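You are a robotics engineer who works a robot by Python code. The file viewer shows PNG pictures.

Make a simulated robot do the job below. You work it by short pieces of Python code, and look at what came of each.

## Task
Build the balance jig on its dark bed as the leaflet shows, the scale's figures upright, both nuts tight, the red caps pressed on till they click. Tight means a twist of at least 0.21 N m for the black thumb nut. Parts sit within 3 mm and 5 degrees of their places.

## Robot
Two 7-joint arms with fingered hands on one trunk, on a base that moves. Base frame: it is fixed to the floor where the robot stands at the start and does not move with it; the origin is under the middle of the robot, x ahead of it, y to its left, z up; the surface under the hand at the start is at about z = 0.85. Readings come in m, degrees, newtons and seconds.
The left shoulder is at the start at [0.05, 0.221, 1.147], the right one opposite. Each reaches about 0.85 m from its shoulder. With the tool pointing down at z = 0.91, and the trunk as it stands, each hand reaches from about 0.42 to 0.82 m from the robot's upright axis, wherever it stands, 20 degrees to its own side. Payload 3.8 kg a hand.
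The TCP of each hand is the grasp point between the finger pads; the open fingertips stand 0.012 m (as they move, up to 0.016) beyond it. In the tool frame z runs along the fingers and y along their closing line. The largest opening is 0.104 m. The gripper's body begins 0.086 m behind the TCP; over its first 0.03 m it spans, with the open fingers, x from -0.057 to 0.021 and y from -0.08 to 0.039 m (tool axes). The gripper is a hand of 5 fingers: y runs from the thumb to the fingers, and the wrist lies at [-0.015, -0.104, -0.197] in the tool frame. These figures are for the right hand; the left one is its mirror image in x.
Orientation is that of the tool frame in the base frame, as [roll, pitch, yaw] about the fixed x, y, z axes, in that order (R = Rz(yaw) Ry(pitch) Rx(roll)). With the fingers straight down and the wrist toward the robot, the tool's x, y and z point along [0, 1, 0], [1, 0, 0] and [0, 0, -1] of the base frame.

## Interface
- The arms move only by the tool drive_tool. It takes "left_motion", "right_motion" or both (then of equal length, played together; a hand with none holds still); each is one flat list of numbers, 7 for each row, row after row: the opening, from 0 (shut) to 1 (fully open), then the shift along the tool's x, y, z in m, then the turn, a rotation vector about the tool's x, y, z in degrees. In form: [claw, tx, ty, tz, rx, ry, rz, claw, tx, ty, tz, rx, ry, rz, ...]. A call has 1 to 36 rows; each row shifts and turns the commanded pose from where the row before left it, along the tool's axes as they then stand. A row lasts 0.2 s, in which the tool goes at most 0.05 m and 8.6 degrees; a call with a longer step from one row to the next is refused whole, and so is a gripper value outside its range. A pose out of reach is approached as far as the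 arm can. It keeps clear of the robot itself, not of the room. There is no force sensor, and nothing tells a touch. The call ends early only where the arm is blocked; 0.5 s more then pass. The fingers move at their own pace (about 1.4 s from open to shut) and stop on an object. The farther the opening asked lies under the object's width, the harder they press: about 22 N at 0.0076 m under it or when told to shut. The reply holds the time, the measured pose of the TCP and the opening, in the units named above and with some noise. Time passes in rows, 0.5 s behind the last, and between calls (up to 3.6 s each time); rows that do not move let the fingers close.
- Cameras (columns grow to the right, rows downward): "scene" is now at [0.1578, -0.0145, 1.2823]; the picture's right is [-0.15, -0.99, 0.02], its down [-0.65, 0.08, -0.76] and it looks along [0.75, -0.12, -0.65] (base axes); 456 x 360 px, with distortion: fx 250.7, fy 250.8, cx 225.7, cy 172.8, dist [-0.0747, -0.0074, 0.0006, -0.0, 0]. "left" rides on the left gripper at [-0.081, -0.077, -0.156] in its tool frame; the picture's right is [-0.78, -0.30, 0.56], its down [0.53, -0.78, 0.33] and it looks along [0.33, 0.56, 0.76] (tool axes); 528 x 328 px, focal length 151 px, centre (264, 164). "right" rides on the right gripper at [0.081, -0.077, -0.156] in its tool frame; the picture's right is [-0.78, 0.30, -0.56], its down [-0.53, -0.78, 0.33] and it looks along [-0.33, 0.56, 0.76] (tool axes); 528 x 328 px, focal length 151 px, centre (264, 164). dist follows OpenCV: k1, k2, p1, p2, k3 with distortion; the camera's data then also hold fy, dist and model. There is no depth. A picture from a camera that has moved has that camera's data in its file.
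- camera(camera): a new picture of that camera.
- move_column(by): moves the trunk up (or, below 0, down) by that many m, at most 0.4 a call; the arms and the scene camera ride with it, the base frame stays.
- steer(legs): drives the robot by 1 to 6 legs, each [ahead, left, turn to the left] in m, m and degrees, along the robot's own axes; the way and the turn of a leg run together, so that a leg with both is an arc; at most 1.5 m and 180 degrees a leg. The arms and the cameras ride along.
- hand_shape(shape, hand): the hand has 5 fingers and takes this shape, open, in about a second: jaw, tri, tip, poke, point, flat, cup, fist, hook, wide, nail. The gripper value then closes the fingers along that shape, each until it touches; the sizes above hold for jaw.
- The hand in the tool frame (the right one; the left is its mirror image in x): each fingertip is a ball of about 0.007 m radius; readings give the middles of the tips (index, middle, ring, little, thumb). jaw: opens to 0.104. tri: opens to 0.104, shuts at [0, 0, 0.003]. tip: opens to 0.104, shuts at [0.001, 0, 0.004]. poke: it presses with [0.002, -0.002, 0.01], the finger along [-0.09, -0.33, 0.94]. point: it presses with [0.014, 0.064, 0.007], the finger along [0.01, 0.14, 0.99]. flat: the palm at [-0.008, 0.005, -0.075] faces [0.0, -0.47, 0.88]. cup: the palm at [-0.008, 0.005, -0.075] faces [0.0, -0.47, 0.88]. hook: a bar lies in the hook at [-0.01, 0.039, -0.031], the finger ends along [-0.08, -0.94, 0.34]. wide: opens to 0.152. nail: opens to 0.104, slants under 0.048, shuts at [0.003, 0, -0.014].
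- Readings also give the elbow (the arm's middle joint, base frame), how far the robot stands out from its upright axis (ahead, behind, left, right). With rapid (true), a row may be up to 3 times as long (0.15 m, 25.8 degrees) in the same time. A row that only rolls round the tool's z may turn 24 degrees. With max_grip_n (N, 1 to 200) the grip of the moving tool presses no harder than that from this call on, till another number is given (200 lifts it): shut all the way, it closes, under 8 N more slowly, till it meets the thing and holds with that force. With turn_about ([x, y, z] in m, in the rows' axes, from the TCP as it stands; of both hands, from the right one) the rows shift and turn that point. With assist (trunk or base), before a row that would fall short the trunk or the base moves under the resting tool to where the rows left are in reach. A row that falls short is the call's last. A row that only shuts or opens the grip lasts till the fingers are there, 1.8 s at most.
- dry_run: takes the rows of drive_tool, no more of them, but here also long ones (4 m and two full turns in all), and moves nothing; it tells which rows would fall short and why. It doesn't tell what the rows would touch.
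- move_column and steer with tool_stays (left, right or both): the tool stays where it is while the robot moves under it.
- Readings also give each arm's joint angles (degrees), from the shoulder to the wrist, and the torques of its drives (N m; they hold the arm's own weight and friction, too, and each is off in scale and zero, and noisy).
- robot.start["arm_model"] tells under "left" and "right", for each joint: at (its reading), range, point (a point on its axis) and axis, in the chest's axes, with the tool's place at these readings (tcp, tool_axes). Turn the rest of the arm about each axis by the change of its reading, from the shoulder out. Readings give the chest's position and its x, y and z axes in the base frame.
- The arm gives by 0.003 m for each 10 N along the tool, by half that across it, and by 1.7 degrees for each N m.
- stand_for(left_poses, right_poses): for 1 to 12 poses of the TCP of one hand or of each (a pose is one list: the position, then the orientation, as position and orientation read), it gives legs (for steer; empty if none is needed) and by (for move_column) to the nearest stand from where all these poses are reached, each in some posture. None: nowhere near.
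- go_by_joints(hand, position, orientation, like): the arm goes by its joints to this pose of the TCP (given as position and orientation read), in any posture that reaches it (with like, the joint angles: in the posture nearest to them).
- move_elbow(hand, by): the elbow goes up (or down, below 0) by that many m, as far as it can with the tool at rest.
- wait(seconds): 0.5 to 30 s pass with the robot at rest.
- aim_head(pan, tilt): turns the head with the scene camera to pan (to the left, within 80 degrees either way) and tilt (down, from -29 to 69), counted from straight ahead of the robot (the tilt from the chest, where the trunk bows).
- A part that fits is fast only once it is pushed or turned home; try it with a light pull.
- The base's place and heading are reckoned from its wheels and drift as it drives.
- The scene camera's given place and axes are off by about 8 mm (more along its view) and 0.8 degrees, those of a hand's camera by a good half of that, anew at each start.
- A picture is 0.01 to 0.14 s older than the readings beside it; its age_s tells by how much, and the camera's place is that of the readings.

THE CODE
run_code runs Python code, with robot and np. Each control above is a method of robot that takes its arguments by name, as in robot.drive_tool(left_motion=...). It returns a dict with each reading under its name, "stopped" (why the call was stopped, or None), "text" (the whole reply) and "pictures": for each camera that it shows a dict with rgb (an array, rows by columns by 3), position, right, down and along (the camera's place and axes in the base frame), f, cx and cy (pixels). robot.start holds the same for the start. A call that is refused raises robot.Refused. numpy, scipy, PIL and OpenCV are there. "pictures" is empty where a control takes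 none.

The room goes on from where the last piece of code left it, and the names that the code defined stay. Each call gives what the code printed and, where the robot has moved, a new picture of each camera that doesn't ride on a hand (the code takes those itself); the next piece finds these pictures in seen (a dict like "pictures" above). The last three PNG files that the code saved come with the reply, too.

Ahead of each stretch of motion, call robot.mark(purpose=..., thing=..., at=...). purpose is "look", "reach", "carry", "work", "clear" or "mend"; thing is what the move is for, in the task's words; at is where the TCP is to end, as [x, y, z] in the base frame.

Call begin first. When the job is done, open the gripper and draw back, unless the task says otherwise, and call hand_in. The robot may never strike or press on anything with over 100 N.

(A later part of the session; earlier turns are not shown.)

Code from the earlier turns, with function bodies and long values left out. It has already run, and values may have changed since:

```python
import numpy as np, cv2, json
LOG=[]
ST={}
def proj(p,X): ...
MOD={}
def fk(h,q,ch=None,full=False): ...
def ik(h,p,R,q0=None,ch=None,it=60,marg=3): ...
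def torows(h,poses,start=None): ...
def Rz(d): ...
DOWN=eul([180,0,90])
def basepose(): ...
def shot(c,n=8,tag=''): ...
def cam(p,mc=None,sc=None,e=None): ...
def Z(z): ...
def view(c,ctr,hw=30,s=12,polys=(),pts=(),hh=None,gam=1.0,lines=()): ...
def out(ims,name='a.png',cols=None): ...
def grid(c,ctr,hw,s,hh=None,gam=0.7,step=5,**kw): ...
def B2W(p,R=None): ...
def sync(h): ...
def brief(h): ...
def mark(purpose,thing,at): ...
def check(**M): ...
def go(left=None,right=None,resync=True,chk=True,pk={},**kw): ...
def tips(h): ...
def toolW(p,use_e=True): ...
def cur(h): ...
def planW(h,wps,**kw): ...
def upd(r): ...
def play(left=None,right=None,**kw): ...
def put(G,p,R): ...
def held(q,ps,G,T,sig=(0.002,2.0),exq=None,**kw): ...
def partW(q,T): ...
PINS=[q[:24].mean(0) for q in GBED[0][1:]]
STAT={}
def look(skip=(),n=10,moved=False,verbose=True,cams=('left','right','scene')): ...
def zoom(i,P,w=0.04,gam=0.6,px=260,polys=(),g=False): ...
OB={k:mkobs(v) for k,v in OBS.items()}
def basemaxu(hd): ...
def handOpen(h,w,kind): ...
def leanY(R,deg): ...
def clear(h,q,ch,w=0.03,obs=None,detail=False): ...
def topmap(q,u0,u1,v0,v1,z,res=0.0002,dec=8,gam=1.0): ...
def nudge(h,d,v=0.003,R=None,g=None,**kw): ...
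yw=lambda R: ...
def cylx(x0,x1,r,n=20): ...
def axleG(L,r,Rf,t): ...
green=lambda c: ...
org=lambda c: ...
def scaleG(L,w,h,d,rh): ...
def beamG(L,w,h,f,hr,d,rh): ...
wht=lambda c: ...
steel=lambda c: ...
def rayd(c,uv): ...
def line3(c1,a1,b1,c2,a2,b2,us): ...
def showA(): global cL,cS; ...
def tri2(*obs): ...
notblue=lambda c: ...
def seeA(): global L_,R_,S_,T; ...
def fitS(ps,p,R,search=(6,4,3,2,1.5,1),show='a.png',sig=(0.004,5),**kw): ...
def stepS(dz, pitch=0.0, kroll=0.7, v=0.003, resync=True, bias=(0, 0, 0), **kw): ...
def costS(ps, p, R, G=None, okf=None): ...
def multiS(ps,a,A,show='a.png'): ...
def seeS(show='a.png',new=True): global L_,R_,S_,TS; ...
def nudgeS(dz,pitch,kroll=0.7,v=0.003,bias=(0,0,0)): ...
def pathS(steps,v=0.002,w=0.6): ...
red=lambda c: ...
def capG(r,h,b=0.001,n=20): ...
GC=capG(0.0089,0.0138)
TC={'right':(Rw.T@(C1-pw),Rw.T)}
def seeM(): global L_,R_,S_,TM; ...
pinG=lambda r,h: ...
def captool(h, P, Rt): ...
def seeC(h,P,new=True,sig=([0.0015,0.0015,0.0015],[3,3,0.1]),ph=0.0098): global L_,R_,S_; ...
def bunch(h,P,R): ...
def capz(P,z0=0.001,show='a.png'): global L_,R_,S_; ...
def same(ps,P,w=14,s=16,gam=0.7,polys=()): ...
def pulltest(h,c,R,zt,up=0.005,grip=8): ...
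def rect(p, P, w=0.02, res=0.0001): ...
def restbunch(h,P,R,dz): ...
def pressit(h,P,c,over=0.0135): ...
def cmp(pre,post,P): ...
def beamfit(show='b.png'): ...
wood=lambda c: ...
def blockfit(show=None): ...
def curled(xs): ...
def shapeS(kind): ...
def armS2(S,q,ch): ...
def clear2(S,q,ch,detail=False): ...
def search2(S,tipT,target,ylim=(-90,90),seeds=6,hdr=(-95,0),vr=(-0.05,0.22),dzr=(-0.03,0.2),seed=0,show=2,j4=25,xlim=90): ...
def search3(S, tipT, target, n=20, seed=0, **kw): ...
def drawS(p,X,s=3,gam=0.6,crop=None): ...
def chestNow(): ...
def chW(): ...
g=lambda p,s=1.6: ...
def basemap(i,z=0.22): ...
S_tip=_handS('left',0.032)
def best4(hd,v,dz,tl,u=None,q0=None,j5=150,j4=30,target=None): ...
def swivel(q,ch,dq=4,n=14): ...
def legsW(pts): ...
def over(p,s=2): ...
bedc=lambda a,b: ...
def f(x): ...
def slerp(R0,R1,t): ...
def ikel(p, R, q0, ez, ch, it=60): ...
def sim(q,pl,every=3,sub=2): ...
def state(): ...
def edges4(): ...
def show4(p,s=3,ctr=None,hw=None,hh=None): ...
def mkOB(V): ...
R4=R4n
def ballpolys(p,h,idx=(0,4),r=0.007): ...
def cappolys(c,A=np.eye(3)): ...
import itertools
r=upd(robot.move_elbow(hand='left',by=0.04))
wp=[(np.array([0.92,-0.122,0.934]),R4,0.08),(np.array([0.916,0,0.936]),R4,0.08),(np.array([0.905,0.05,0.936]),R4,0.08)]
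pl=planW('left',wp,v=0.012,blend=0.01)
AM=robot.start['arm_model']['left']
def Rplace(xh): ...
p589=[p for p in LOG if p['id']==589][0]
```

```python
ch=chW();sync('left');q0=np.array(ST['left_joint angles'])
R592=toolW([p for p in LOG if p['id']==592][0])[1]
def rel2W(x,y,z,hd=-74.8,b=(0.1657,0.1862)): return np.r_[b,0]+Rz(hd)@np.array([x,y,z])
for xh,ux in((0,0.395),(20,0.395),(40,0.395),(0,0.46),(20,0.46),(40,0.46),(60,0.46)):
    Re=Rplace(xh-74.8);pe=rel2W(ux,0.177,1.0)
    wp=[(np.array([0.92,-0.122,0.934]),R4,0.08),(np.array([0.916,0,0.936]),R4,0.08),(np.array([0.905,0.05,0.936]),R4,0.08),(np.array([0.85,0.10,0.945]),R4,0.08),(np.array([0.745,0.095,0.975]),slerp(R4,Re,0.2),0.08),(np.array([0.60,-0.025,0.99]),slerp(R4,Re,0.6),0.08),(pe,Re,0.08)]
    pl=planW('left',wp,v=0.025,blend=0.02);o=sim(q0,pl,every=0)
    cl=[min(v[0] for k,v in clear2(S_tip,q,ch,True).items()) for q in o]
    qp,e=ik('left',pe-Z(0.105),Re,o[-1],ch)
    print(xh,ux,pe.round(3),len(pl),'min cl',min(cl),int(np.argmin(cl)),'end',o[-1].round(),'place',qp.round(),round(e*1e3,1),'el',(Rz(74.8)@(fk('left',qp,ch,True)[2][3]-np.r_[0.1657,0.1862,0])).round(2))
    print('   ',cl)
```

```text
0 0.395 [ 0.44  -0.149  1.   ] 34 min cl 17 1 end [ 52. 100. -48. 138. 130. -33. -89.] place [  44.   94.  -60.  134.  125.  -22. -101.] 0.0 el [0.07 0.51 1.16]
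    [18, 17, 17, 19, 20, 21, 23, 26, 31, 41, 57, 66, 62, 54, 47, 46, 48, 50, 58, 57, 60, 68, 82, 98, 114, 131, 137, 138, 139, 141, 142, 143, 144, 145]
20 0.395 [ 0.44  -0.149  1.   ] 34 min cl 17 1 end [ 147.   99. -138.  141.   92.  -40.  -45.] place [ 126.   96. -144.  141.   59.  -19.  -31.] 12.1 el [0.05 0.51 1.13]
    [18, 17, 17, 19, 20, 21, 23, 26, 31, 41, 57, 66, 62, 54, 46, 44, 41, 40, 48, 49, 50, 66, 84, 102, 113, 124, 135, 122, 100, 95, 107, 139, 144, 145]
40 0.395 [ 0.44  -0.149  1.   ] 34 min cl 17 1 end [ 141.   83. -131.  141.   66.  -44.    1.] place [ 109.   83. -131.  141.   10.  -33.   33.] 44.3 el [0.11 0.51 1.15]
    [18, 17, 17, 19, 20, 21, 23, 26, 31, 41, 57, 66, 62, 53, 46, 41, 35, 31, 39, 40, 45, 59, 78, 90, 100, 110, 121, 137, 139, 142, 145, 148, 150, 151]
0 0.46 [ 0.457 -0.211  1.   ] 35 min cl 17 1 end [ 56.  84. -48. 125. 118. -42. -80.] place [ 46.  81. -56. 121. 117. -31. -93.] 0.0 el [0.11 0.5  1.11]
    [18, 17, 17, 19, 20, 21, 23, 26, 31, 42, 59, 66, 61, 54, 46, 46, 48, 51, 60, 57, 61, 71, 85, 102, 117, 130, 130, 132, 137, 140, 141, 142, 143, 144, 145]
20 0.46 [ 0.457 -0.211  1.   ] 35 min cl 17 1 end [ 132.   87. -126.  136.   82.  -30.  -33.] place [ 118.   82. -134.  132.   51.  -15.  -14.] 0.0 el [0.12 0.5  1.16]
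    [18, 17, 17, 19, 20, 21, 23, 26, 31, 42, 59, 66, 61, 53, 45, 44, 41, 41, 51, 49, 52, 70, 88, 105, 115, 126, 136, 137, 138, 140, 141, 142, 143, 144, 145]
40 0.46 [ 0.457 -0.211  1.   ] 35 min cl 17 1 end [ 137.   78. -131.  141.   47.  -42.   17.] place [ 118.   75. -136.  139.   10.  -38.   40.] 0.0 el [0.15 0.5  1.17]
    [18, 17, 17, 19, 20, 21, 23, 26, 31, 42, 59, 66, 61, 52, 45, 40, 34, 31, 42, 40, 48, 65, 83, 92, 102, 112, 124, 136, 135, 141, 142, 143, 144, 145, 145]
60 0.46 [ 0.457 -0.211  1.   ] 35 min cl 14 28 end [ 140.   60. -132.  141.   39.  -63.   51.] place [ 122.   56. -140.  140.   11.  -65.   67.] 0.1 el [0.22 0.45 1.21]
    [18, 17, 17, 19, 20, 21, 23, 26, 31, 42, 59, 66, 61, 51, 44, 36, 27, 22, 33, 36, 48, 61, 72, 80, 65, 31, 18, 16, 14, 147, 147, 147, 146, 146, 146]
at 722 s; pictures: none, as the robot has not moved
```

```python
ch=chW();sync('left');q0=np.array(ST['left_joint angles'])
Re=Rplace(-3-74.8);pe=rel2W(0.455,0.177,0.995)
wp=[(np.array([0.92,-0.122,0.934]),R4,0.08),(np.array([0.916,0,0.936]),R4,0.08),(np.array([0.905,0.05,0.936]),R4,0.08),(np.array([0.85,0.10,0.947]),R4,0.08),(np.array([0.745,0.095,0.98]),slerp(R4,Re,0.2),0.08),(np.array([0.60,-0.025,0.995]),slerp(R4,Re,0.6),0.08),(pe,Re,0.08)]
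pl=planW('left',wp,v=0.025,blend=0.02);o=sim(q0,pl,every=2);print(len(pl))
t=robot.dry_run(left_motion=torows('left',pl))['text'];print(t[:1500])
```

```text
0 [ 0.922 -0.151  0.901] [  87.   87.  -99.   61.  159.  -41. -116.] 0.0 18 [0.68 0.23 1.14]
2 [ 0.92  -0.117  0.932] [  90.   95.  -96.   68.  152.  -44. -111.] 0.0 17 [0.67 0.27 1.15]
4 [ 0.918 -0.068  0.935] [  90.  102.  -97.   73.  153.  -46. -114.] 0.0 20 [0.66 0.3  1.16]
6 [ 0.917 -0.018  0.936] [  91.  109.  -98.   76.  154.  -49. -117.] 0.0 23 [0.65 0.33 1.16]
8 [0.909 0.03  0.936] [  91.  116.  -99.   79.  155.  -52. -120.] 0.0 31 [0.63 0.36 1.16]
10 [0.883 0.07  0.94 ] [  90.  125.  -99.   87.  155.  -53. -121.] 0.0 58 [0.6  0.4  1.17]
12 [0.843 0.098 0.949] [  89.  134.  -98.   97.  154.  -53. -121.] 0.0 61 [0.56 0.43 1.18]
14 [0.796 0.097 0.964] [  88.  140.  -96.  106.  153.  -55. -121.] 0.0 46 [0.54 0.45 1.19]
16 [0.749 0.093 0.978] [  80.  144.  -92.  113.  161.  -55. -128.] 4.7 49 [0.52 0.45 1.22]
18 [0.709 0.066 0.984] [  78.  144.  -90.  120.  161.  -53. -128.] 5.3 62 [0.52 0.44 1.23]
20 [0.671 0.034 0.988] [  82.  143.  -89.  127.  156.  -52. -123.] 0.0 62 [0.53 0.45 1.21]
22 [0.634 0.003 0.992] [  81.  140.  -86.  131.  155.  -49. -121.] 0.0 85 [0.54 0.44 1.22]
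24 [ 0.597 -0.03   0.995] [  79.  134.  -83.  135.  153.  -46. -118.] 0.0 117 [0.57 0.42 1.22]
26 [ 0.566 -0.068  0.995] [  76.  126.  -78.  136.  150.  -42. -113.] 0.0 126 [0.6  0.39 1.21]
28 [ 0.535 -0.107  0.995] [  72.  116.  -72.  135.  146.  -38. -107.] 0.0 133 [0.63 0.35 1.21]
30 [ 0.504 -0.146  0.995] [ 68. 105. -66. 132. 138. -37. -99.] 0.0 150 [0.66 0.3  1.19]
32 [ 0.473 -0.184  0.995] [ 66.  92. -61. 128. 128. -40. -91.] 0.0 169 [0.68 0.25 1.16]
34 [ 0.456 -0.206  0.995] [ 66.  85. -60. 124. 123. -42. -87.] 0.2 163 [0.68 0.22 1.14]
35
every row is in reach
left fingertips at the last pose, as now bent (base frame): [[0.363, -0.345, 0.995], [0.394, -0.324, 1.045], [0.396, -0.334, 1.06], [0.398, -0.342, 1.071], [0.39, -0.351, 0.991]]
at 722 s; pictures: scene
```

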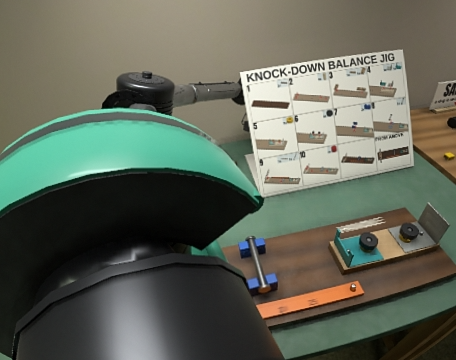

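```python
R589=toolW(p589)[1];rng=MOD['left']['rng'];res=[]
for a1,a2,yw,vv in itertools.product((0.2,0.4,0.6),(0.4,0.7),(0,12),(0.095,0.075)):
    Ra=Rz(yw)@slerp(R4,R589,a1);Rb=Rz(yw)@slerp(slerp(R4,R589,a2),Re,0.3)
    wp=[(np.array([0.92,-0.122,0.934]),R4,0.08),(np.array([0.916,0,0.936]),R4,0.08),(np.array([0.905,0.05,0.936]),R4,0.08),(np.array([0.85,vv+0.005,0.947]),slerp(R4,Ra,0.3),0.08),(np.array([0.745,vv,0.98]),Ra,0.08),(np.array([0.60,-0.035,0.995]),Rb,0.08),(pe,Re,0.08)]
    pl=planW('left',wp,v=0.025,blend=0.02);o=np.array(sim(q0,pl,every=0))
    mg=np.minimum(o-rng[:,0],rng[:,1]-o).min(0);cl=[min(v[0] for k,v in clear2(S_tip,q,ch,True).items()) for q in o[9:]]
    print(a1,a2,yw,vv,len(pl),mg.round(),min(cl),'step',np.abs(np.diff(o,axis=0)).max().round(),o[-1].round());res.append(((a1,a2,yw,vv),pl))
```

```text
0.2 0.4 0 0.095 35 [75.  3. 48.  8.  5. 58. 51.] 41 step 7.0 [ 89.  85. -83. 124. 126. -41. -88.]
0.2 0.4 0 0.075 34 [79.  4. 48.  8.  5. 62. 51.] 23 step 6.0 [ 64.  85. -57. 124. 123. -43. -86.]
0.2 0.4 12 0.095 35 [62.  3. 44.  3.  5. 58. 51.] 24 step 28.0 [ 108.   85. -103.  124.  127.  -40.  -90.]
0.2 0.4 12 0.075 34 [64.  3. 47.  3.  5. 63. 52.] 19 step 20.0 [ 106.   85. -100.  124.  127.  -40.  -89.]
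0.2 0.7 0 0.095 35 [76.  3. 48. 12.  5. 57. 51.] 41 step 8.0 [ 86.  85. -80. 124. 125. -41. -88.]
0.2 0.7 0 0.075 34 [79.  4. 48. 12.  5. 62. 51.] 23 step 6.0 [ 63.  85. -56. 124. 123. -43. -86.]
0.2 0.7 12 0.095 35 [66.  3. 48.  8.  5. 59. 51.] 24 step 28.0 [ 99.  85. -93. 124. 127. -40. -89.]
0.2 0.7 12 0.075 34 [70.  3. 48.  8.  5. 63. 52.] 19 step 20.0 [ 94.  85. -88. 124. 126. -41. -89.]
0.4 0.4 0 0.095 35 [79.  6. 48.  8.  5. 57. 51.] 40 step 6.0 [ 65.  85. -59. 124. 123. -42. -87.]
0.4 0.4 0 0.075 34 [79.  8. 48.  8.  5. 59. 52.] 20 step 6.0 [ 67.  85. -60. 124. 123. -42. -87.]
0.4 0.4 12 0.095 35 [59.  3. 42.  3.  5. 54. 52.] 39 step 24.0 [ 110.   85. -105.  124.  128.  -40.  -90.]
0.4 0.4 12 0.075 34 [79.  3. 48.  3.  5. 62. 52.] 20 step 6.0 [ 69.  85. -62. 124. 124. -42. -87.]
0.4 0.7 0 0.095 35 [79.  6. 48. 12.  5. 57. 51.] 40 step 5.0 [ 64.  85. -58. 124. 123. -43. -87.]
0.4 0.7 0 0.075 34 [79.  9. 48. 12.  5. 59. 52.] 20 step 5.0 [ 66.  85. -59. 124. 123. -42. -87.]
0.4 0.7 12 0.095 35 [67.  3. 48.  8.  5. 53. 52.] 39 step 24.0 [102.  85. -96. 124. 127. -40. -89.]
0.4 0.7 12 0.075 34 [79.  4. 48.  8.  5. 62. 52.] 20 step 7.0 [ 57.  84. -50. 124. 122. -43. -86.]
0.6 0.4 0 0.095 35 [79. 10. 48.  8.  5. 50. 52.] 34 step 6.0 [ 68.  85. -62. 124. 123. -42. -87.]
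0.6 0.4 0 0.075 34 [79. 12. 48.  8.  5. 52. 52.] 14 step 6.0 [ 70.  85. -63. 124. 124. -42. -87.]
0.6 0.4 12 0.095 35 [79.  5. 48.  3.  5. 60. 52.] 34 step 6.0 [ 71.  85. -64. 124. 124. -42. -87.]
0.6 0.4 12 0.075 34 [79.  7. 48.  3.  5. 61. 52.] 15 step 6.0 [ 72.  85. -66. 124. 124. -42. -87.]
0.6 0.7 0 0.095 35 [79. 11. 48. 12.  5. 50. 52.] 34 step 5.0 [ 67.  85. -61. 124. 123. -42. -87.]
0.6 0.7 0 0.075 34 [79. 14. 48. 12.  5. 51. 52.] 14 step 5.0 [ 68.  85. -62. 124. 123. -42. -87.]
0.6 0.7 12 0.095 35 [79.  6. 48.  8.  5. 60. 52.] 34 step 6.0 [ 59.  84. -52. 124. 122. -43. -86.]
0.6 0.7 12 0.075 34 [79.  9. 48.  8.  5. 61. 52.] 15 step 6.0 [ 61.  84. -54. 124. 123. -43. -86.]
at 722 s; pictures: none, as the robot has not moved
```

```python
pl=dict(res)[(0.4,0.7,0,0.095)];assert check(left=pl)
mark('carry','red cap, out from behind the leaflet',pe)
play(left=pl);X=state();print(tips('left')[[0,4]])
L_,R_,S_=look(verbose=True)
a,A=partW(L_,TC['left']);c=cam(L_);uv=proj(c,(a+Z(0.008))[None])[0]
out([view(c,uv,24,10,lines=ballpolys(L_,'left')+cappolys(a,A),gam=0.7)],'b.png');out([show4(L_,2)],'a.png')
```

```text
left W [ 0.4544 -0.2082  0.9956] yaw/tilt [ -11.6  -53.1 -163.2] w 0.014 | err mm [-1.4 -1.8  0.6] deg [-0.  -0.2  0.1] q [ 83  85 -75 124 124 -42 -86]
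fk-cur [1.2 1.2 0.6] el [0.684 0.219 1.141] {'panel': (163, 78), 'wedge': (187, 68), 'plate': (230, 63), 'wall': (232, 85), 'table': (141, 10)}
left W [ 0.4544 -0.2082  0.9956] yaw/tilt [ -11.6  -53.1 -163.2] w 0.014 | err mm [-1.4 -1.8  0.6] deg [-0.  -0.2  0.1] q [ 83  85 -75 124 124 -42 -86]
[[-0.0002  0.0119  0.0038]
 [ 0.0001 -0.015   0.0019]]
stand 185 base [0.1652 0.1865]
  left pts 0 edges 230 med 0.30 tcp off [-1.8  0.3  1.2]
  right pts 0 edges 103 med 0.09 tcp off [-0.5 -0.1 -0.2]
  scene pts 0 edges 292 med 0.13
at 729 s; pictures: scene, b.png, a.png
```

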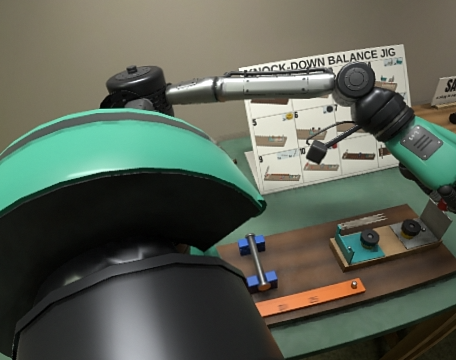

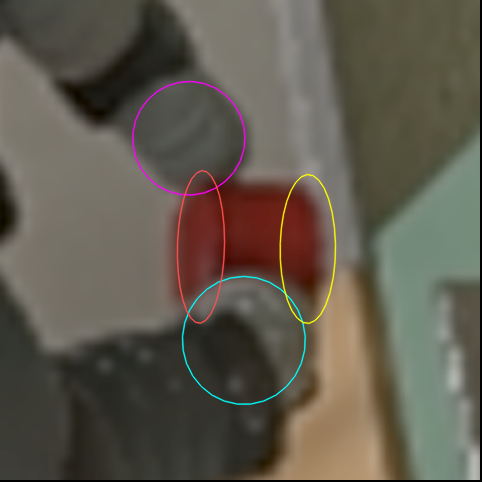

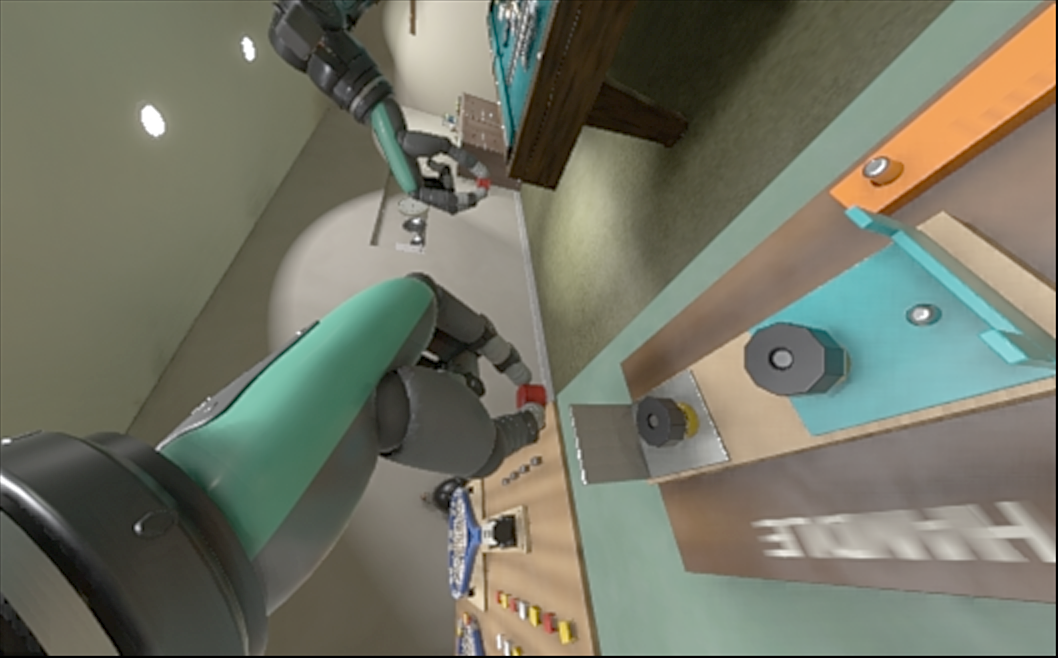

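```python
ls=[p for p in LOG if p['cam']=='left'][-3:];Lx=shot('left',25);ls.append(Lx)
ims=[]
for p in ls:
    c=cam(p);im=view(c,(265,197),16,14,gam=0.7)
    for k in range(0,im.shape[0],56): im[k,::4]=(255,255,0);im[::4,k]=(255,255,0)
    ims.append(im);print(p['id'],p['st']['time'],p['st']['left_width'],np.array(p['st']['left_fingertips'])[[0,4]].tolist())
out(ims,'a.png')
a,A=partW(L_,TC['left']);out([zoom(k,a+Z(0.007),w=0.03,px=280,polys=cappolys(a,A)) for k in(R_,S_)],'b.png')
```

```text
619 717.6 0.0196 [[-0.0012, 0.0118, 0.0031], [0.0001, -0.015, 0.0019]]
622 719.6 0.0167 [[-0.0006, 0.0135, 0.0021], [0.0001, -0.015, 0.0019]]
625 728.9 0.014 [[-0.0002, 0.0119, 0.0038], [0.0001, -0.015, 0.0019]]
628 728.9 0.014 [[-0.0002, 0.0119, 0.0038], [0.0001, -0.015, 0.0019]]
at 729 s; pictures: a.png, b.png
```

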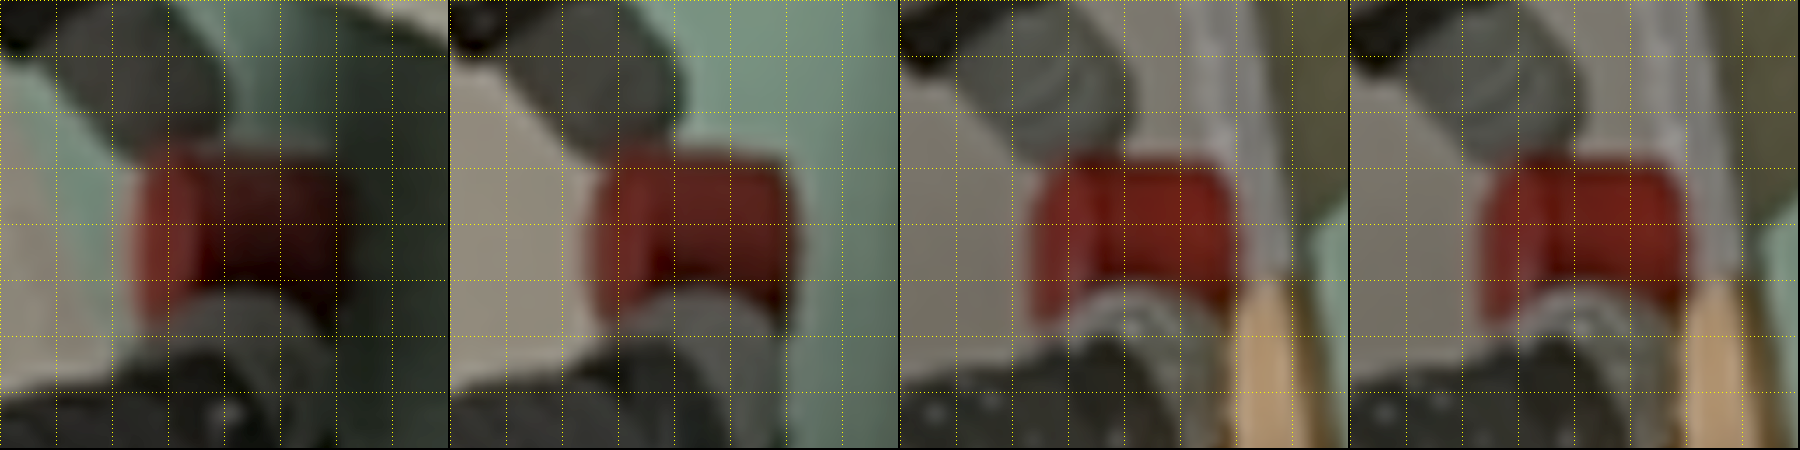

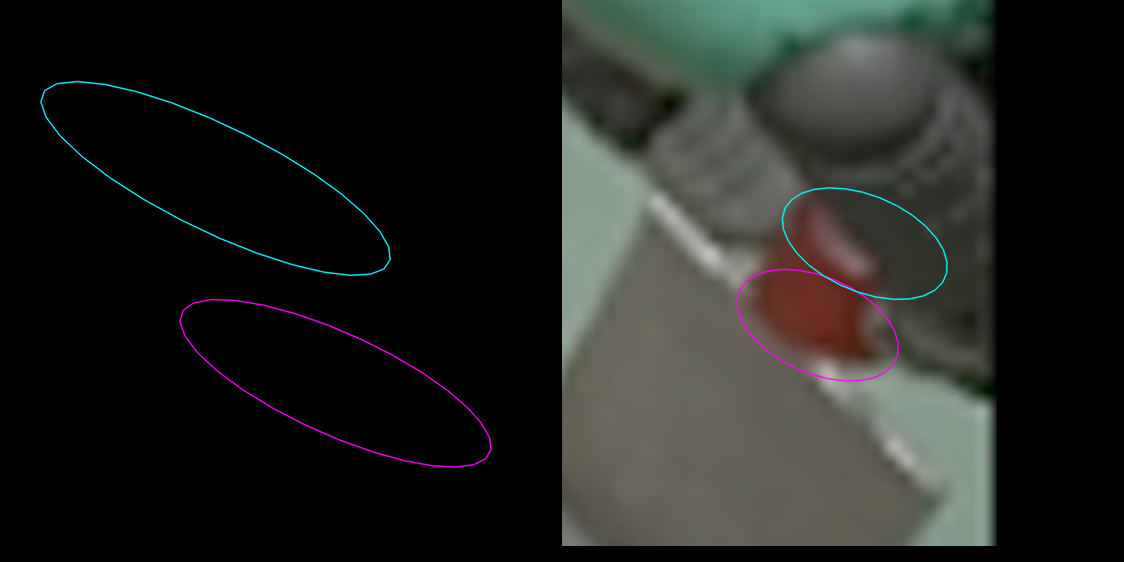

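```python
ch=chW();q0=np.array(ST['left_joint angles']);P1=np.r_[PINS[1][:2],0.882];sync('left')
for xh in(-80,-95,-110,-125,-140,-155):
    Rp=Rplace(xh);pp_=P1+Z(0.002)-Rp@TC['left'][0]
    pl=planW('left',[(pp_+Z(0.06),Rp,0.08),(pp_,Rp,0.08)],v=0.025,blend=0.02);o=sim(q0,pl,every=0)
    q=o[-1];e=np.linalg.norm(fk('left',q,ch)[0]-pp_)
    Ru=Rz(xh-90)@DOWN;q2,e2=ik('left',P1+Z(0.022),Ru,q,ch)
    t=robot.dry_run(left_motion=torows('left',pl))['text']
    pl2=planW('left',[(pp_+Z(0.06),Rp,0.08),(pp_,Rp,0.08),(P1+Z(0.04),Ru,0.08),(P1+Z(0.01),Ru,0.08)],v=0.04,blend=0.005)
    t2=robot.dry_run(left_motion=torows('left',pl2))['text']
    print(xh,len(pl),q.round(),round(e*1e3,1),'el',fk('left',q,ch,True)[2][3].round(2),'| up',q2.round(),round(e2*1e3,1),t[:60].replace('\n',' '),'|',t2[:150].replace('\n',' '))
```

```text
-80 10 [ 134.  121. -144.  141.  111.  -52. -103.] 20.4 el [0.61 0.36 1.05] | up [ 138.   85. -140.  136.  115.  -57.  -57.] 0.0 left hand would fall short: row 6, 7 (row 6: joint 4 at its  | left hand would fall short: row 4, 5 (row 4: joint 4 at its end (1 is at the shoulder); short by 0.019 m and 0.0 degrees; another posture of the arm r
-95 10 [  80.  104.  -96.  140.  136.  -44. -125.] 2.2 el [0.66 0.31 1.16] | up [ 81.  81. -81. 131. 117. -69. -68.] 0.2 every row is in reach left fingertips at the last pose, as n | every row is in reach left fingertips at the last pose, as now bent (base frame): [[0.378, -0.192, 0.887], [0.388, -0.206, 0.947], [0.383, -0.222, 0.9
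-110 10 [  73.   96.  -86.  132.  140.  -57. -133.] 2.2 el [0.67 0.27 1.15] | up [ 79.  75. -78. 127. 118. -78. -78.] 0.1 every row is in reach left fingertips at the last pose, as n | every row is in reach left fingertips at the last pose, as now bent (base frame): [[0.38, -0.189, 0.887], [0.386, -0.205, 0.947], [0.377, -0.22, 0.955
-125 10 [  73.   88.  -83.  124.  139.  -71. -137.] 2.2 el [0.68 0.23 1.13] | up [ 82.  69. -81. 123. 119. -86. -88.] 0.0 every row is in reach left fingertips at the last pose, as n | every row is in reach left fingertips at the last pose, as now bent (base frame): [[0.382, -0.187, 0.887], [0.384, -0.205, 0.947], [0.372, -0.217, 0.9
-140 12 [  74.   79.  -81.  117.  137.  -84. -142.] 2.2 el [0.68 0.19 1.12] | up [ 84.  63. -82. 121. 119. -94. -97.] 0.1 every row is in reach left fingertips at the last pose, as n | every row is in reach left fingertips at the last pose, as now bent (base frame): [[0.385, -0.186, 0.887], [0.382, -0.203, 0.947], [0.367, -0.211, 0.9
-155 14 [  75.   70.  -80.  111.  134.  -96. -146.] 2.2 el [0.68 0.15 1.1 ] | up [  85.   58.  -84.  120.  117. -101. -106.] 0.0 every row is in reach left fingertips at the last pose, as n | every row is in reach left fingertips at the last pose, as now bent (base frame): [[0.388, -0.185, 0.887], [0.381, -0.201, 0.947], [0.364, -0.205, 0.9
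at 729 s; pictures: scene
```

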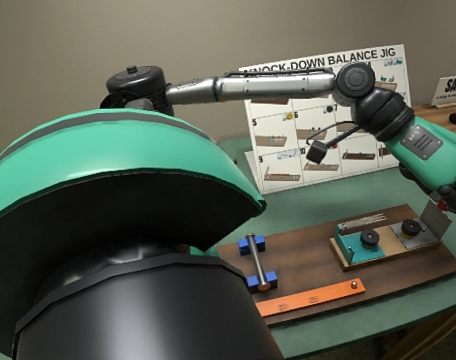

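```python
out([grid(L_,(400,90,528,200),6) if False else view(cam(L_),(462,140),66,6,hh=60),view(cam(S_),(370,260),66,6,hh=60)],'a.png')
```

```text
at 729 s; pictures: a.png
```

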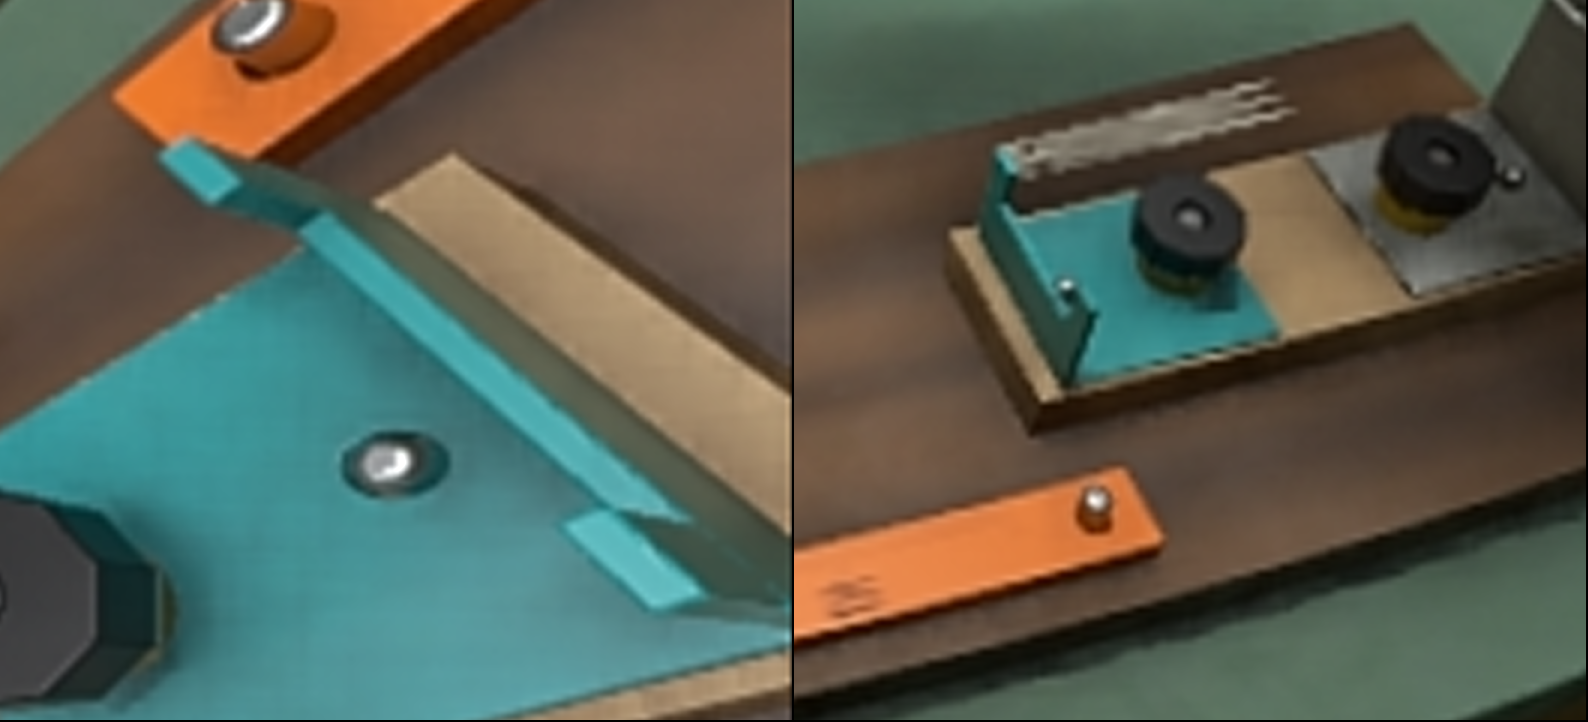

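```python
BX={'fork':([0.447,-0.085,0.89],[0.503,-0.078,0.932]),'nut':([0.458,-0.133,0.89],[0.492,-0.099,0.921]),'nut2':([0.458,-0.211,0.89],[0.492,-0.177,0.921]),'block':([0.444,-0.24,0.87],[0.506,-0.068,0.897]),'grey':([0.444,-0.24,0.87],[0.506,-0.225,0.949]),'axle':([0.435,0.055,0.87],[0.55,0.103,0.912]),'beam':([0.33,0.37,0.87],[0.62,0.42,0.925]),'bed':([0.39,-0.26,0.85],[0.58,0.44,0.873])}
def boxcl(X):
    return {k:round(float((np.linalg.norm(np.maximum(np.maximum(np.array(a)-X[:,:3],X[:,:3]-np.array(b)),0),axis=1)-X[:,3]).min()*1e3)) for k,(a,b) in BX.items()}
def handX(p,R,S=None):
    S=S_tip if S is None else S;return np.c_[p+S[:,:3]@R.T,S[:,3]]
# refit the cap in the pinch from the present pictures
TCold=TC['left']
Tn=held(L_,[Lx,S_],GC,TC['left'],search=(2,1.5,1),sig=([0.002,0.002,0.002],[4,4,0.1]),ok=red,exq=[L_],sharp=0.5,hw=22,s=12,gam=0.6,show='a.png');print(Tn[0],Tn[1][:,2])
Rp=Rplace(-100);pp_=P1+Z(0.0135)-Rp@TC['left'][0];sync('left')
wp=[(pp_+np.array([0.005,-0.03,0.07]),slerp(cur('left')[1],Rp,0.8),0.08),(pp_+Z(0.035),Rp,0.08),(pp_,Rp,0.08)]
pl=planW('left',wp,v=0.022,blend=0.015)
for p_,R__,g_ in pl:
    a,A=B2W(p_,R__);print(a.round(3),boxcl(np.vstack([handX(a,A),np.r_[a+A@TC['left'][0]+Z(0.005),0.011][None]])))
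print(boxcl(handX(pp_-Z(0.012),Rp)),check(left=pl))
for xh in(-100,-90,-80,-70): print(xh,boxcl(handX(P1+Z(0.0116),Rz(xh-90)@DOWN)))
```

```text
moved mm [ 2.3 -1.3 -0.2] deg [0.83 0.7  0.  ] +- [0.9 1.7 0.7] [2.54 3.04 0.1 ] px [[0.0, 0.02], [0.0, -0.0]]
[-0.0042 -0.0064  0.0146] [ 0.5863  0.1622 -0.7937]
[ 0.451 -0.197  0.994] {'fork': 107, 'nut': 81, 'nut2': 52, 'block': 76, 'grey': 32, 'axle': 145, 'beam': 392, 'bed': 100}
[ 0.446 -0.178  0.992] {'fork': 96, 'nut': 68, 'nut2': 50, 'block': 74, 'grey': 43, 'axle': 136, 'beam': 378, 'bed': 98}
[ 0.441 -0.158  0.989] {'fork': 79, 'nut': 55, 'nut2': 51, 'block': 71, 'grey': 59, 'axle': 128, 'beam': 363, 'bed': 95}
[ 0.436 -0.138  0.986] {'fork': 61, 'nut': 48, 'nut2': 58, 'block': 68, 'grey': 77, 'axle': 121, 'beam': 348, 'bed': 92}
[ 0.431 -0.117  0.983] {'fork': 46, 'nut': 47, 'nut2': 70, 'block': 66, 'grey': 97, 'axle': 116, 'beam': 334, 'bed': 89}
[ 0.425 -0.097  0.98 ] {'fork': 35, 'nut': 47, 'nut2': 85, 'block': 64, 'grey': 116, 'axle': 111, 'beam': 320, 'bed': 86}
[ 0.422 -0.079  0.969] {'fork': 26, 'nut': 43, 'nut2': 96, 'block': 55, 'grey': 133, 'axle': 100, 'beam': 305, 'bed': 75}
[ 0.419 -0.066  0.953] {'fork': 19, 'nut': 40, 'nut2': 105, 'block': 41, 'grey': 146, 'axle': 84, 'beam': 291, 'bed': 59}
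[ 0.418 -0.058  0.934] {'fork': 10, 'nut': 34, 'nut2': 109, 'block': 26, 'grey': 154, 'axle': 65, 'beam': 281, 'bed': 40}
[ 0.418 -0.058  0.918] {'fork': 9, 'nut': 31, 'nut2': 108, 'block': 17, 'grey': 154, 'axle': 49, 'beam': 277, 'bed': 24}
[ 0.418 -0.058  0.909] {'fork': 9, 'nut': 31, 'nut2': 108, 'block': 10, 'grey': 154, 'axle': 41, 'beam': 276, 'bed': 15}
{'fork': 9, 'nut': 31, 'nut2': 109, 'block': 2, 'grey': 156, 'axle': 29, 'beam': 274, 'bed': 22} True
-100 {'fork': 2, 'nut': 24, 'nut2': 85, 'block': 1, 'grey': 118, 'axle': 108, 'beam': 359, 'bed': 21}
-90 {'fork': 8, 'nut': 30, 'nut2': 82, 'block': 3, 'grey': 117, 'axle': 103, 'beam': 344, 'bed': 21}
-80 {'fork': 13, 'nut': 35, 'nut2': 80, 'block': 6, 'grey': 113, 'axle': 97, 'beam': 332, 'bed': 21}
-70 {'fork': 14, 'nut': 30, 'nut2': 78, 'block': 11, 'grey': 110, 'axle': 92, 'beam': 323, 'bed': 21}
at 729 s; pictures: scene, a.png
```

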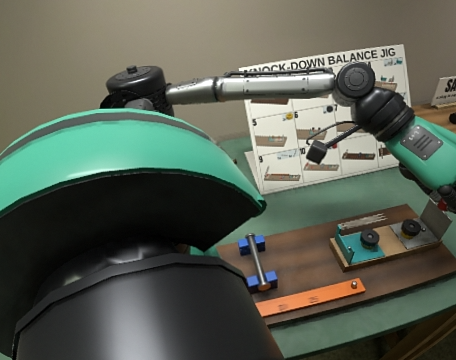

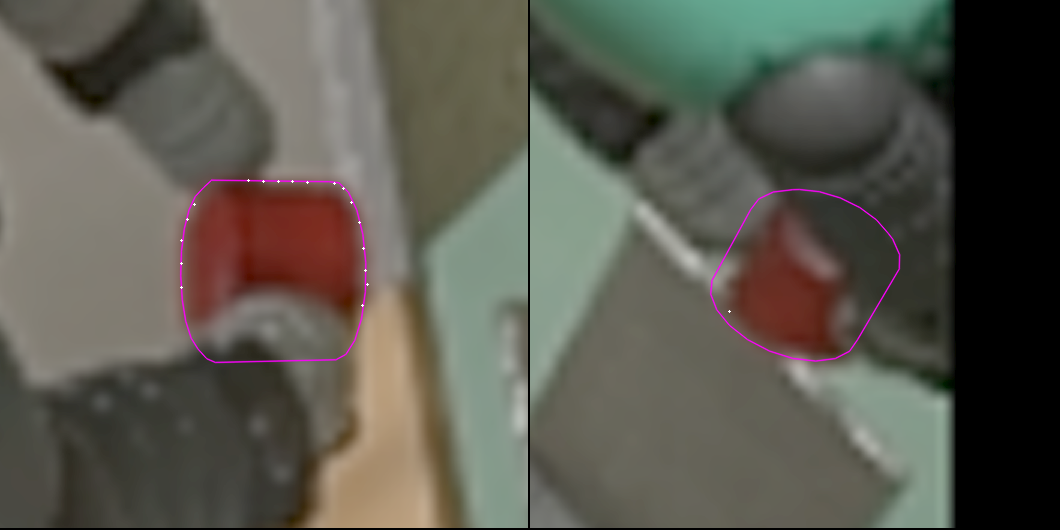

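```python
TC['left']=(Tn[0]*0.7+TCold[0]*0.3,Tn[1])
Rp=Rplace(-98);pp_=P1+Z(0.0145)-Rp@TC['left'][0];sync('left')
wp=[(pp_+np.array([0.003,-0.03,0.07]),slerp(cur('left')[1],Rp,0.8),0.08),(pp_+Z(0.035),Rp,0.08),(pp_,Rp,0.08)]
mark('carry','red cap onto the scale\'s right pin',pp_-Z(0.012))
go(left=wp,pk=dict(v=0.022,blend=0.015),max_grip_n=6);print(tips('left')[[0,4]])
L_,R_,S_=look(verbose=True)
a,A=partW(L_,TC['left']);print(((a-P1)*1e3).round(1))
out([zoom(k,P1+Z(0.012),w=0.026,px=380,polys=list(put(pinG(0.0035,0.011),P1,np.eye(3))[0])+cappolys(a,A)) for k in(L_,S_)],'b.png')
out([zoom(k,P1+Z(0.012),w=0.026,px=380) for k in(L_,S_)],'a.png')
```

```text
left W [ 0.4179 -0.0528  0.9106] yaw/tilt [ 20.3  50.6 159.9] w 0.0127 | err mm [ 2.9  3.1 -1. ] deg [ 0.2  0.3 -0.1] q [  74  105  -87  140  140  -46 -128]
[[-0.0002  0.0119  0.0038]
 [-0.0015 -0.0153  0.0032]]
stand 186 base [0.1655 0.1859]
  left pts 0 edges 114 med 0.62 tcp off [ 0.1 -0.3 -0.1]
  right pts 0 edges 101 med 0.13 tcp off [-0.5  0.2 -0.3]
  scene pts 0 edges 225 med 0.13
[ 5.2  1.9 12.1]
at 732 s; pictures: scene, b.png, a.png
```

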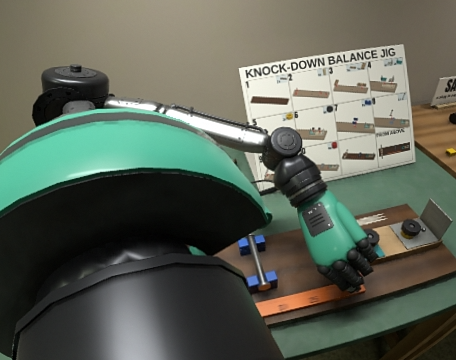

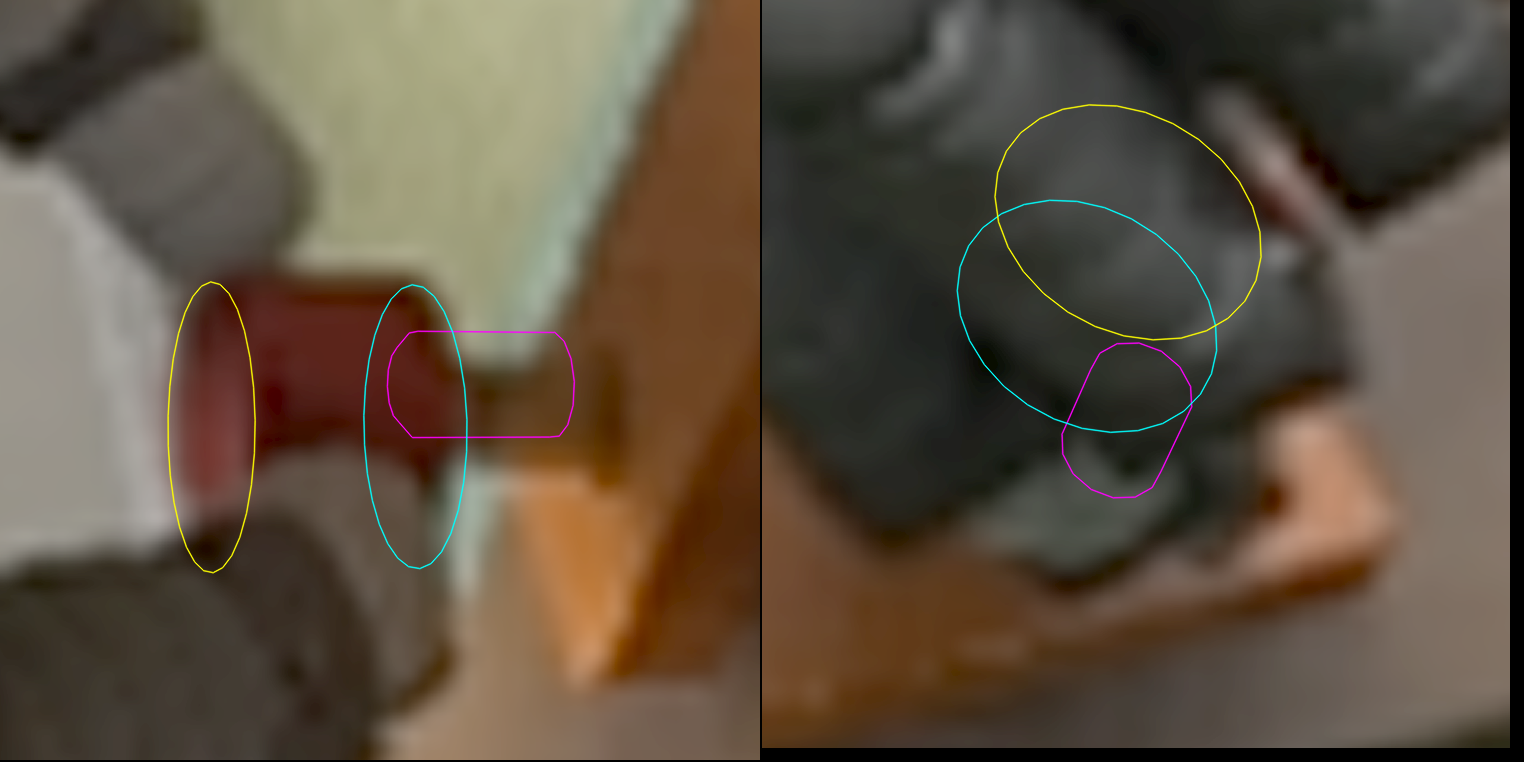

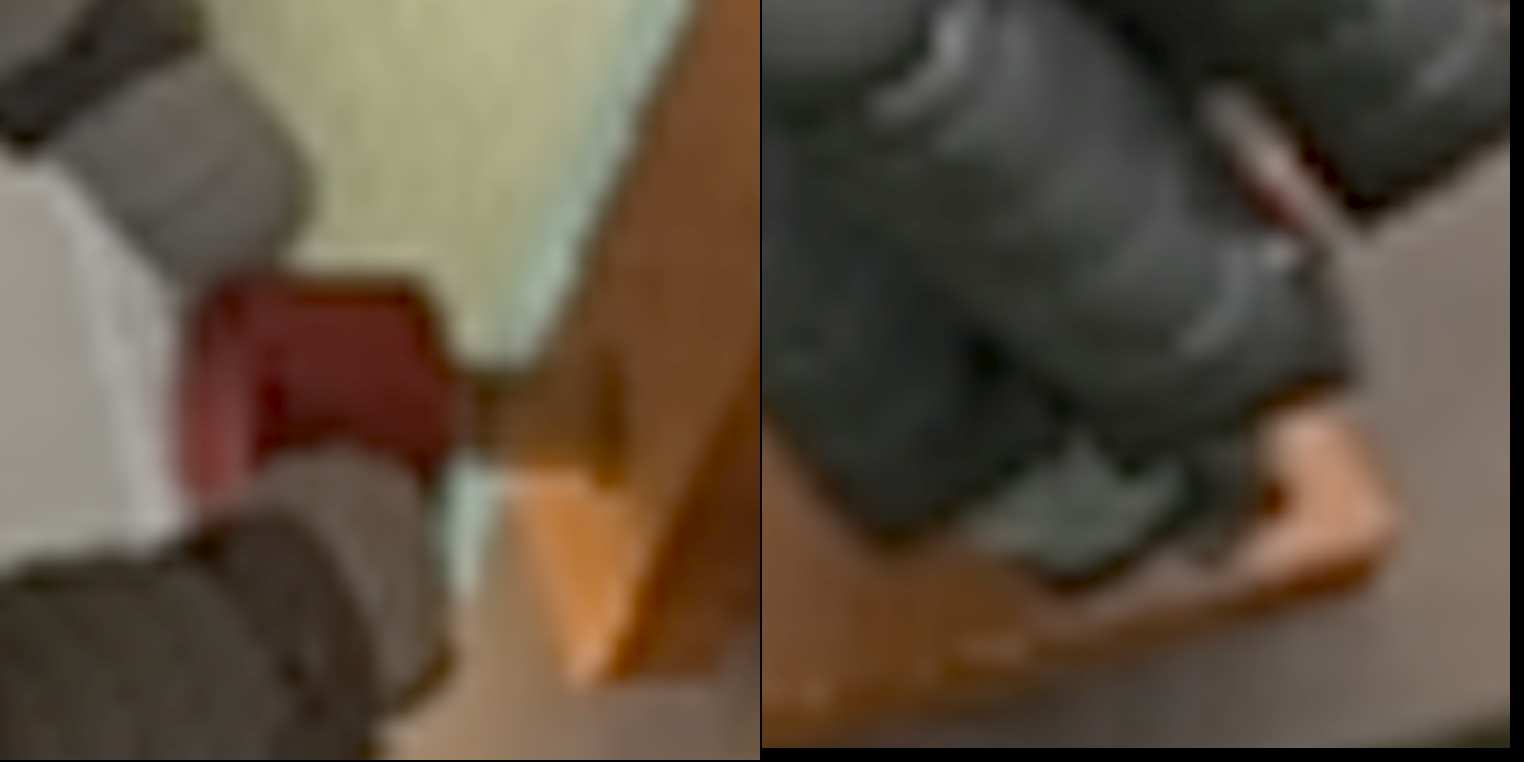

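```python
pwL,RwL=toolW(L_);Sp=S_tip.copy();Sp[:7,1]-=0.014;Sp[7:9,1]-=0.006;Sp[10:14,1]+=0.009
XL=np.vstack([handX(pwL,RwL,Sp),np.c_[pwL+tips('left')[[0,4]]@RwL.T,[0.007,0.0075]]])
XA=armS2(S_tip,np.array(ST['left_joint angles']),chW())[0]
aC,AC=partW(L_,TC['left'])
def visfrac(cp):
    d=aC-cp;d/=np.linalg.norm(d);e1=np.cross(d,[0,0,1]);e1/=np.linalg.norm(e1);e2=np.cross(e1,[0,0,1.]);e2*=np.sign(e2@(-d))
    pts=[aC+0.0089*(np.cos(t)*e1+np.sin(t)*e2) for t in np.linspace(0,np.pi,9)]+[aC+s*0.0089*e1+Z(z) for s in(-1,1) for z in(0.004,0.008)]+[P1+s*0.0035*e1+Z(z) for s in(-1,1) for z in(0.0,0.004)]
    v=[]
    for x in pts:
        r=cp-x;Ln=np.linalg.norm(r);r=r/Ln;w=XL[:,:3]-x;t=np.clip(w@r,0.002,Ln);v.append((np.linalg.norm(w-t[:,None]*r,axis=1)>XL[:,3]).all())
    return np.mean(v)
print('scene',visfrac(cam(S_)['position']),'left ray',((aC-cam(L_)['position'])/np.linalg.norm(aC-cam(L_)['position'])).round(2))
qr=np.array(ST['right_joint angles']);ch=chW();print(qr);res=[]
cr=cam(R_);pr,Rr_=toolW(R_);cpos=Rr_.T@(cr['position']-pr);cR=Rr_.T@cr['R']
for x,y,z,yw in itertools.product((0.42,0.47,0.52,0.57),(-0.16,-0.08,0.0,0.05),(0.90,0.97),(30,45,60)):
    p=rel2W(x,y,z);Rt_=Rz(yw-74.8)@DOWN
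    if z<0.95 and p[0]>0.30: continue
    cp=p+Rt_@cpos;d=(Rt_@cR).T@(aC-cp);uv=np.array([264,164])+151*d[:2]/d[2]
    if d[2]<=0 or not(15<uv[0]<513 and 15<uv[1]<313): continue
    q,e=ik('right',p,Rt_,qr,ch,marg=4)
    if e>1e-3: continue
    res.append((round(visfrac(cp),2),round(d[2],3),x,y,z,yw,uv.round().tolist(),p.round(3).tolist(),q.round().tolist()))
res.sort(key=lambda r:-r[0]/r[1]**0.5)
for r in res[:14]: print(r)
```

```text
scene 0.11764705882352941 left ray [-0.61 -0.7  -0.37]
[  94.8   68.   -75.9  135.7 -114.    78.5 -121.3]
(np.float64(0.76), np.float64(0.108), 0.42, 0.0, 0.9, 30, [19.0, 63.0], [0.276, -0.219, 0.9], [86.0, 41.0, -88.0, 127.0, -133.0, 71.0, -119.0])
(np.float64(0.82), np.float64(0.155), 0.47, 0.05, 0.97, 45, [56.0, 130.0], [0.337, -0.254, 0.97], [93.0, 31.0, -81.0, 111.0, -114.0, 67.0, -143.0])
(np.float64(0.76), np.float64(0.14), 0.42, 0.0, 0.9, 45, [98.0, 43.0], [0.276, -0.219, 0.9], [86.0, 44.0, -87.0, 125.0, -124.0, 61.0, -138.0])
(np.float64(0.82), np.float64(0.163), 0.47, 0.0, 0.97, 45, [50.0, 89.0], [0.289, -0.267, 0.97], [92.0, 40.0, -80.0, 115.0, -111.0, 65.0, -147.0])
(np.float64(0.82), np.float64(0.175), 0.47, -0.08, 0.97, 45, [42.0, 30.0], [0.212, -0.288, 0.97], [91.0, 55.0, -79.0, 120.0, -104.0, 62.0, -158.0])
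(np.float64(0.82), np.float64(0.186), 0.47, 0.05, 0.97, 60, [105.0, 101.0], [0.337, -0.254, 0.97], [92.0, 32.0, -80.0, 107.0, -102.0, 62.0, -164.0])
(np.float64(0.76), np.float64(0.16), 0.42, -0.08, 0.97, 30, [23.0, 54.0], [0.199, -0.24, 0.97], [92.0, 58.0, -79.0, 134.0, -116.0, 71.0, -131.0])
(np.float64(0.76), np.float64(0.162), 0.42, 0.05, 0.97, 30, [89.0, 158.0], [0.324, -0.206, 0.97], [94.0, 30.0, -83.0, 122.0, -123.0, 79.0, -117.0])
(np.float64(0.82), np.float64(0.202), 0.47, 0.0, 0.97, 60, [112.0, 71.0], [0.289, -0.267, 0.97], [105.0, 42.0, -94.0, 111.0, -92.0, 52.0, -168.0])
(np.float64(0.76), np.float64(0.176), 0.42, 0.0, 0.9, 60, [158.0, 41.0], [0.276, -0.219, 0.9], [86.0, 45.0, -86.0, 121.0, -112.0, 55.0, -160.0])
(np.float64(0.71), np.float64(0.161), 0.42, 0.0, 0.97, 30, [64.0, 118.0], [0.276, -0.219, 0.97], [93.0, 40.0, -81.0, 128.0, -121.0, 77.0, -121.0])
(np.float64(0.76), np.float64(0.186), 0.42, 0.05, 0.97, 45, [121.0, 129.0], [0.324, -0.206, 0.97], [93.0, 33.0, -82.0, 121.0, -116.0, 70.0, -135.0])
(np.float64(0.76), np.float64(0.206), 0.42, -0.08, 0.97, 45, [103.0, 44.0], [0.199, -0.24, 0.97], [91.0, 60.0, -79.0, 131.0, -106.0, 63.0, -151.0])
(np.float64(0.71), np.float64(0.194), 0.42, 0.0, 0.97, 45, [114.0, 94.0], [0.276, -0.219, 0.97], [92.0, 44.0, -80.0, 126.0, -113.0, 68.0, -140.0])
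at 732 s; pictures: none, as the robot has not moved
```

```python
pR=rel2W(0.465,0.005,0.982);RRt=Rz(48-74.8)@DOWN
mark('look','red cap over the scale\'s right pin, from the side',pR)
go(right=[(pR,RRt,0.08)],pk=dict(v=0.035))
L_,R_,S_=look(verbose=True);brief('left')
a,A=partW(L_,TC['left']);print(((a-P1)*1e3).round(1))
out([zoom(k,P1+Z(0.012),w=0.026,px=380,polys=list(put(pinG(0.0035,0.011),P1,np.eye(3))[0])+cappolys(a,A)) for k in(L_,R_)],'b.png')
out([zoom(k,P1+Z(0.012),w=0.026,px=380) for k in(L_,R_)],'a.png')
print(list(STAT))
```

```text
right W [ 0.2918 -0.2618  0.9821] yaw/tilt [  0.1   0.  -26.8] w 0.0095 | err mm [-0.6 -0.6  0.1] deg [ 0.1 -0.   0. ] q [  93   40  -79  115 -108   66 -150]
stand 187 base [0.1659 0.1856]
  left pts 0 edges 112 med 0.39 tcp off [ 0.1 -0.3  0. ]
  right pts 0 edges 251 med 0.16 tcp off [ 0.2  0.6 -0.1]
  scene pts 0 edges 225 med 0.12
left W [ 0.4206 -0.0544  0.9091] yaw/tilt [ 19.8  50.6 159.9] w 0.0127 | err mm [ 2.9  3.  -1.2] deg [ 0.2  0.3 -0.1] q [  74  105  -87  140  140  -46 -128]
[ 5.7  1.6 12.1]
['bed', 'rack', 'sb', 'lb']
at 734 s; pictures: scene, b.png, a.png
```

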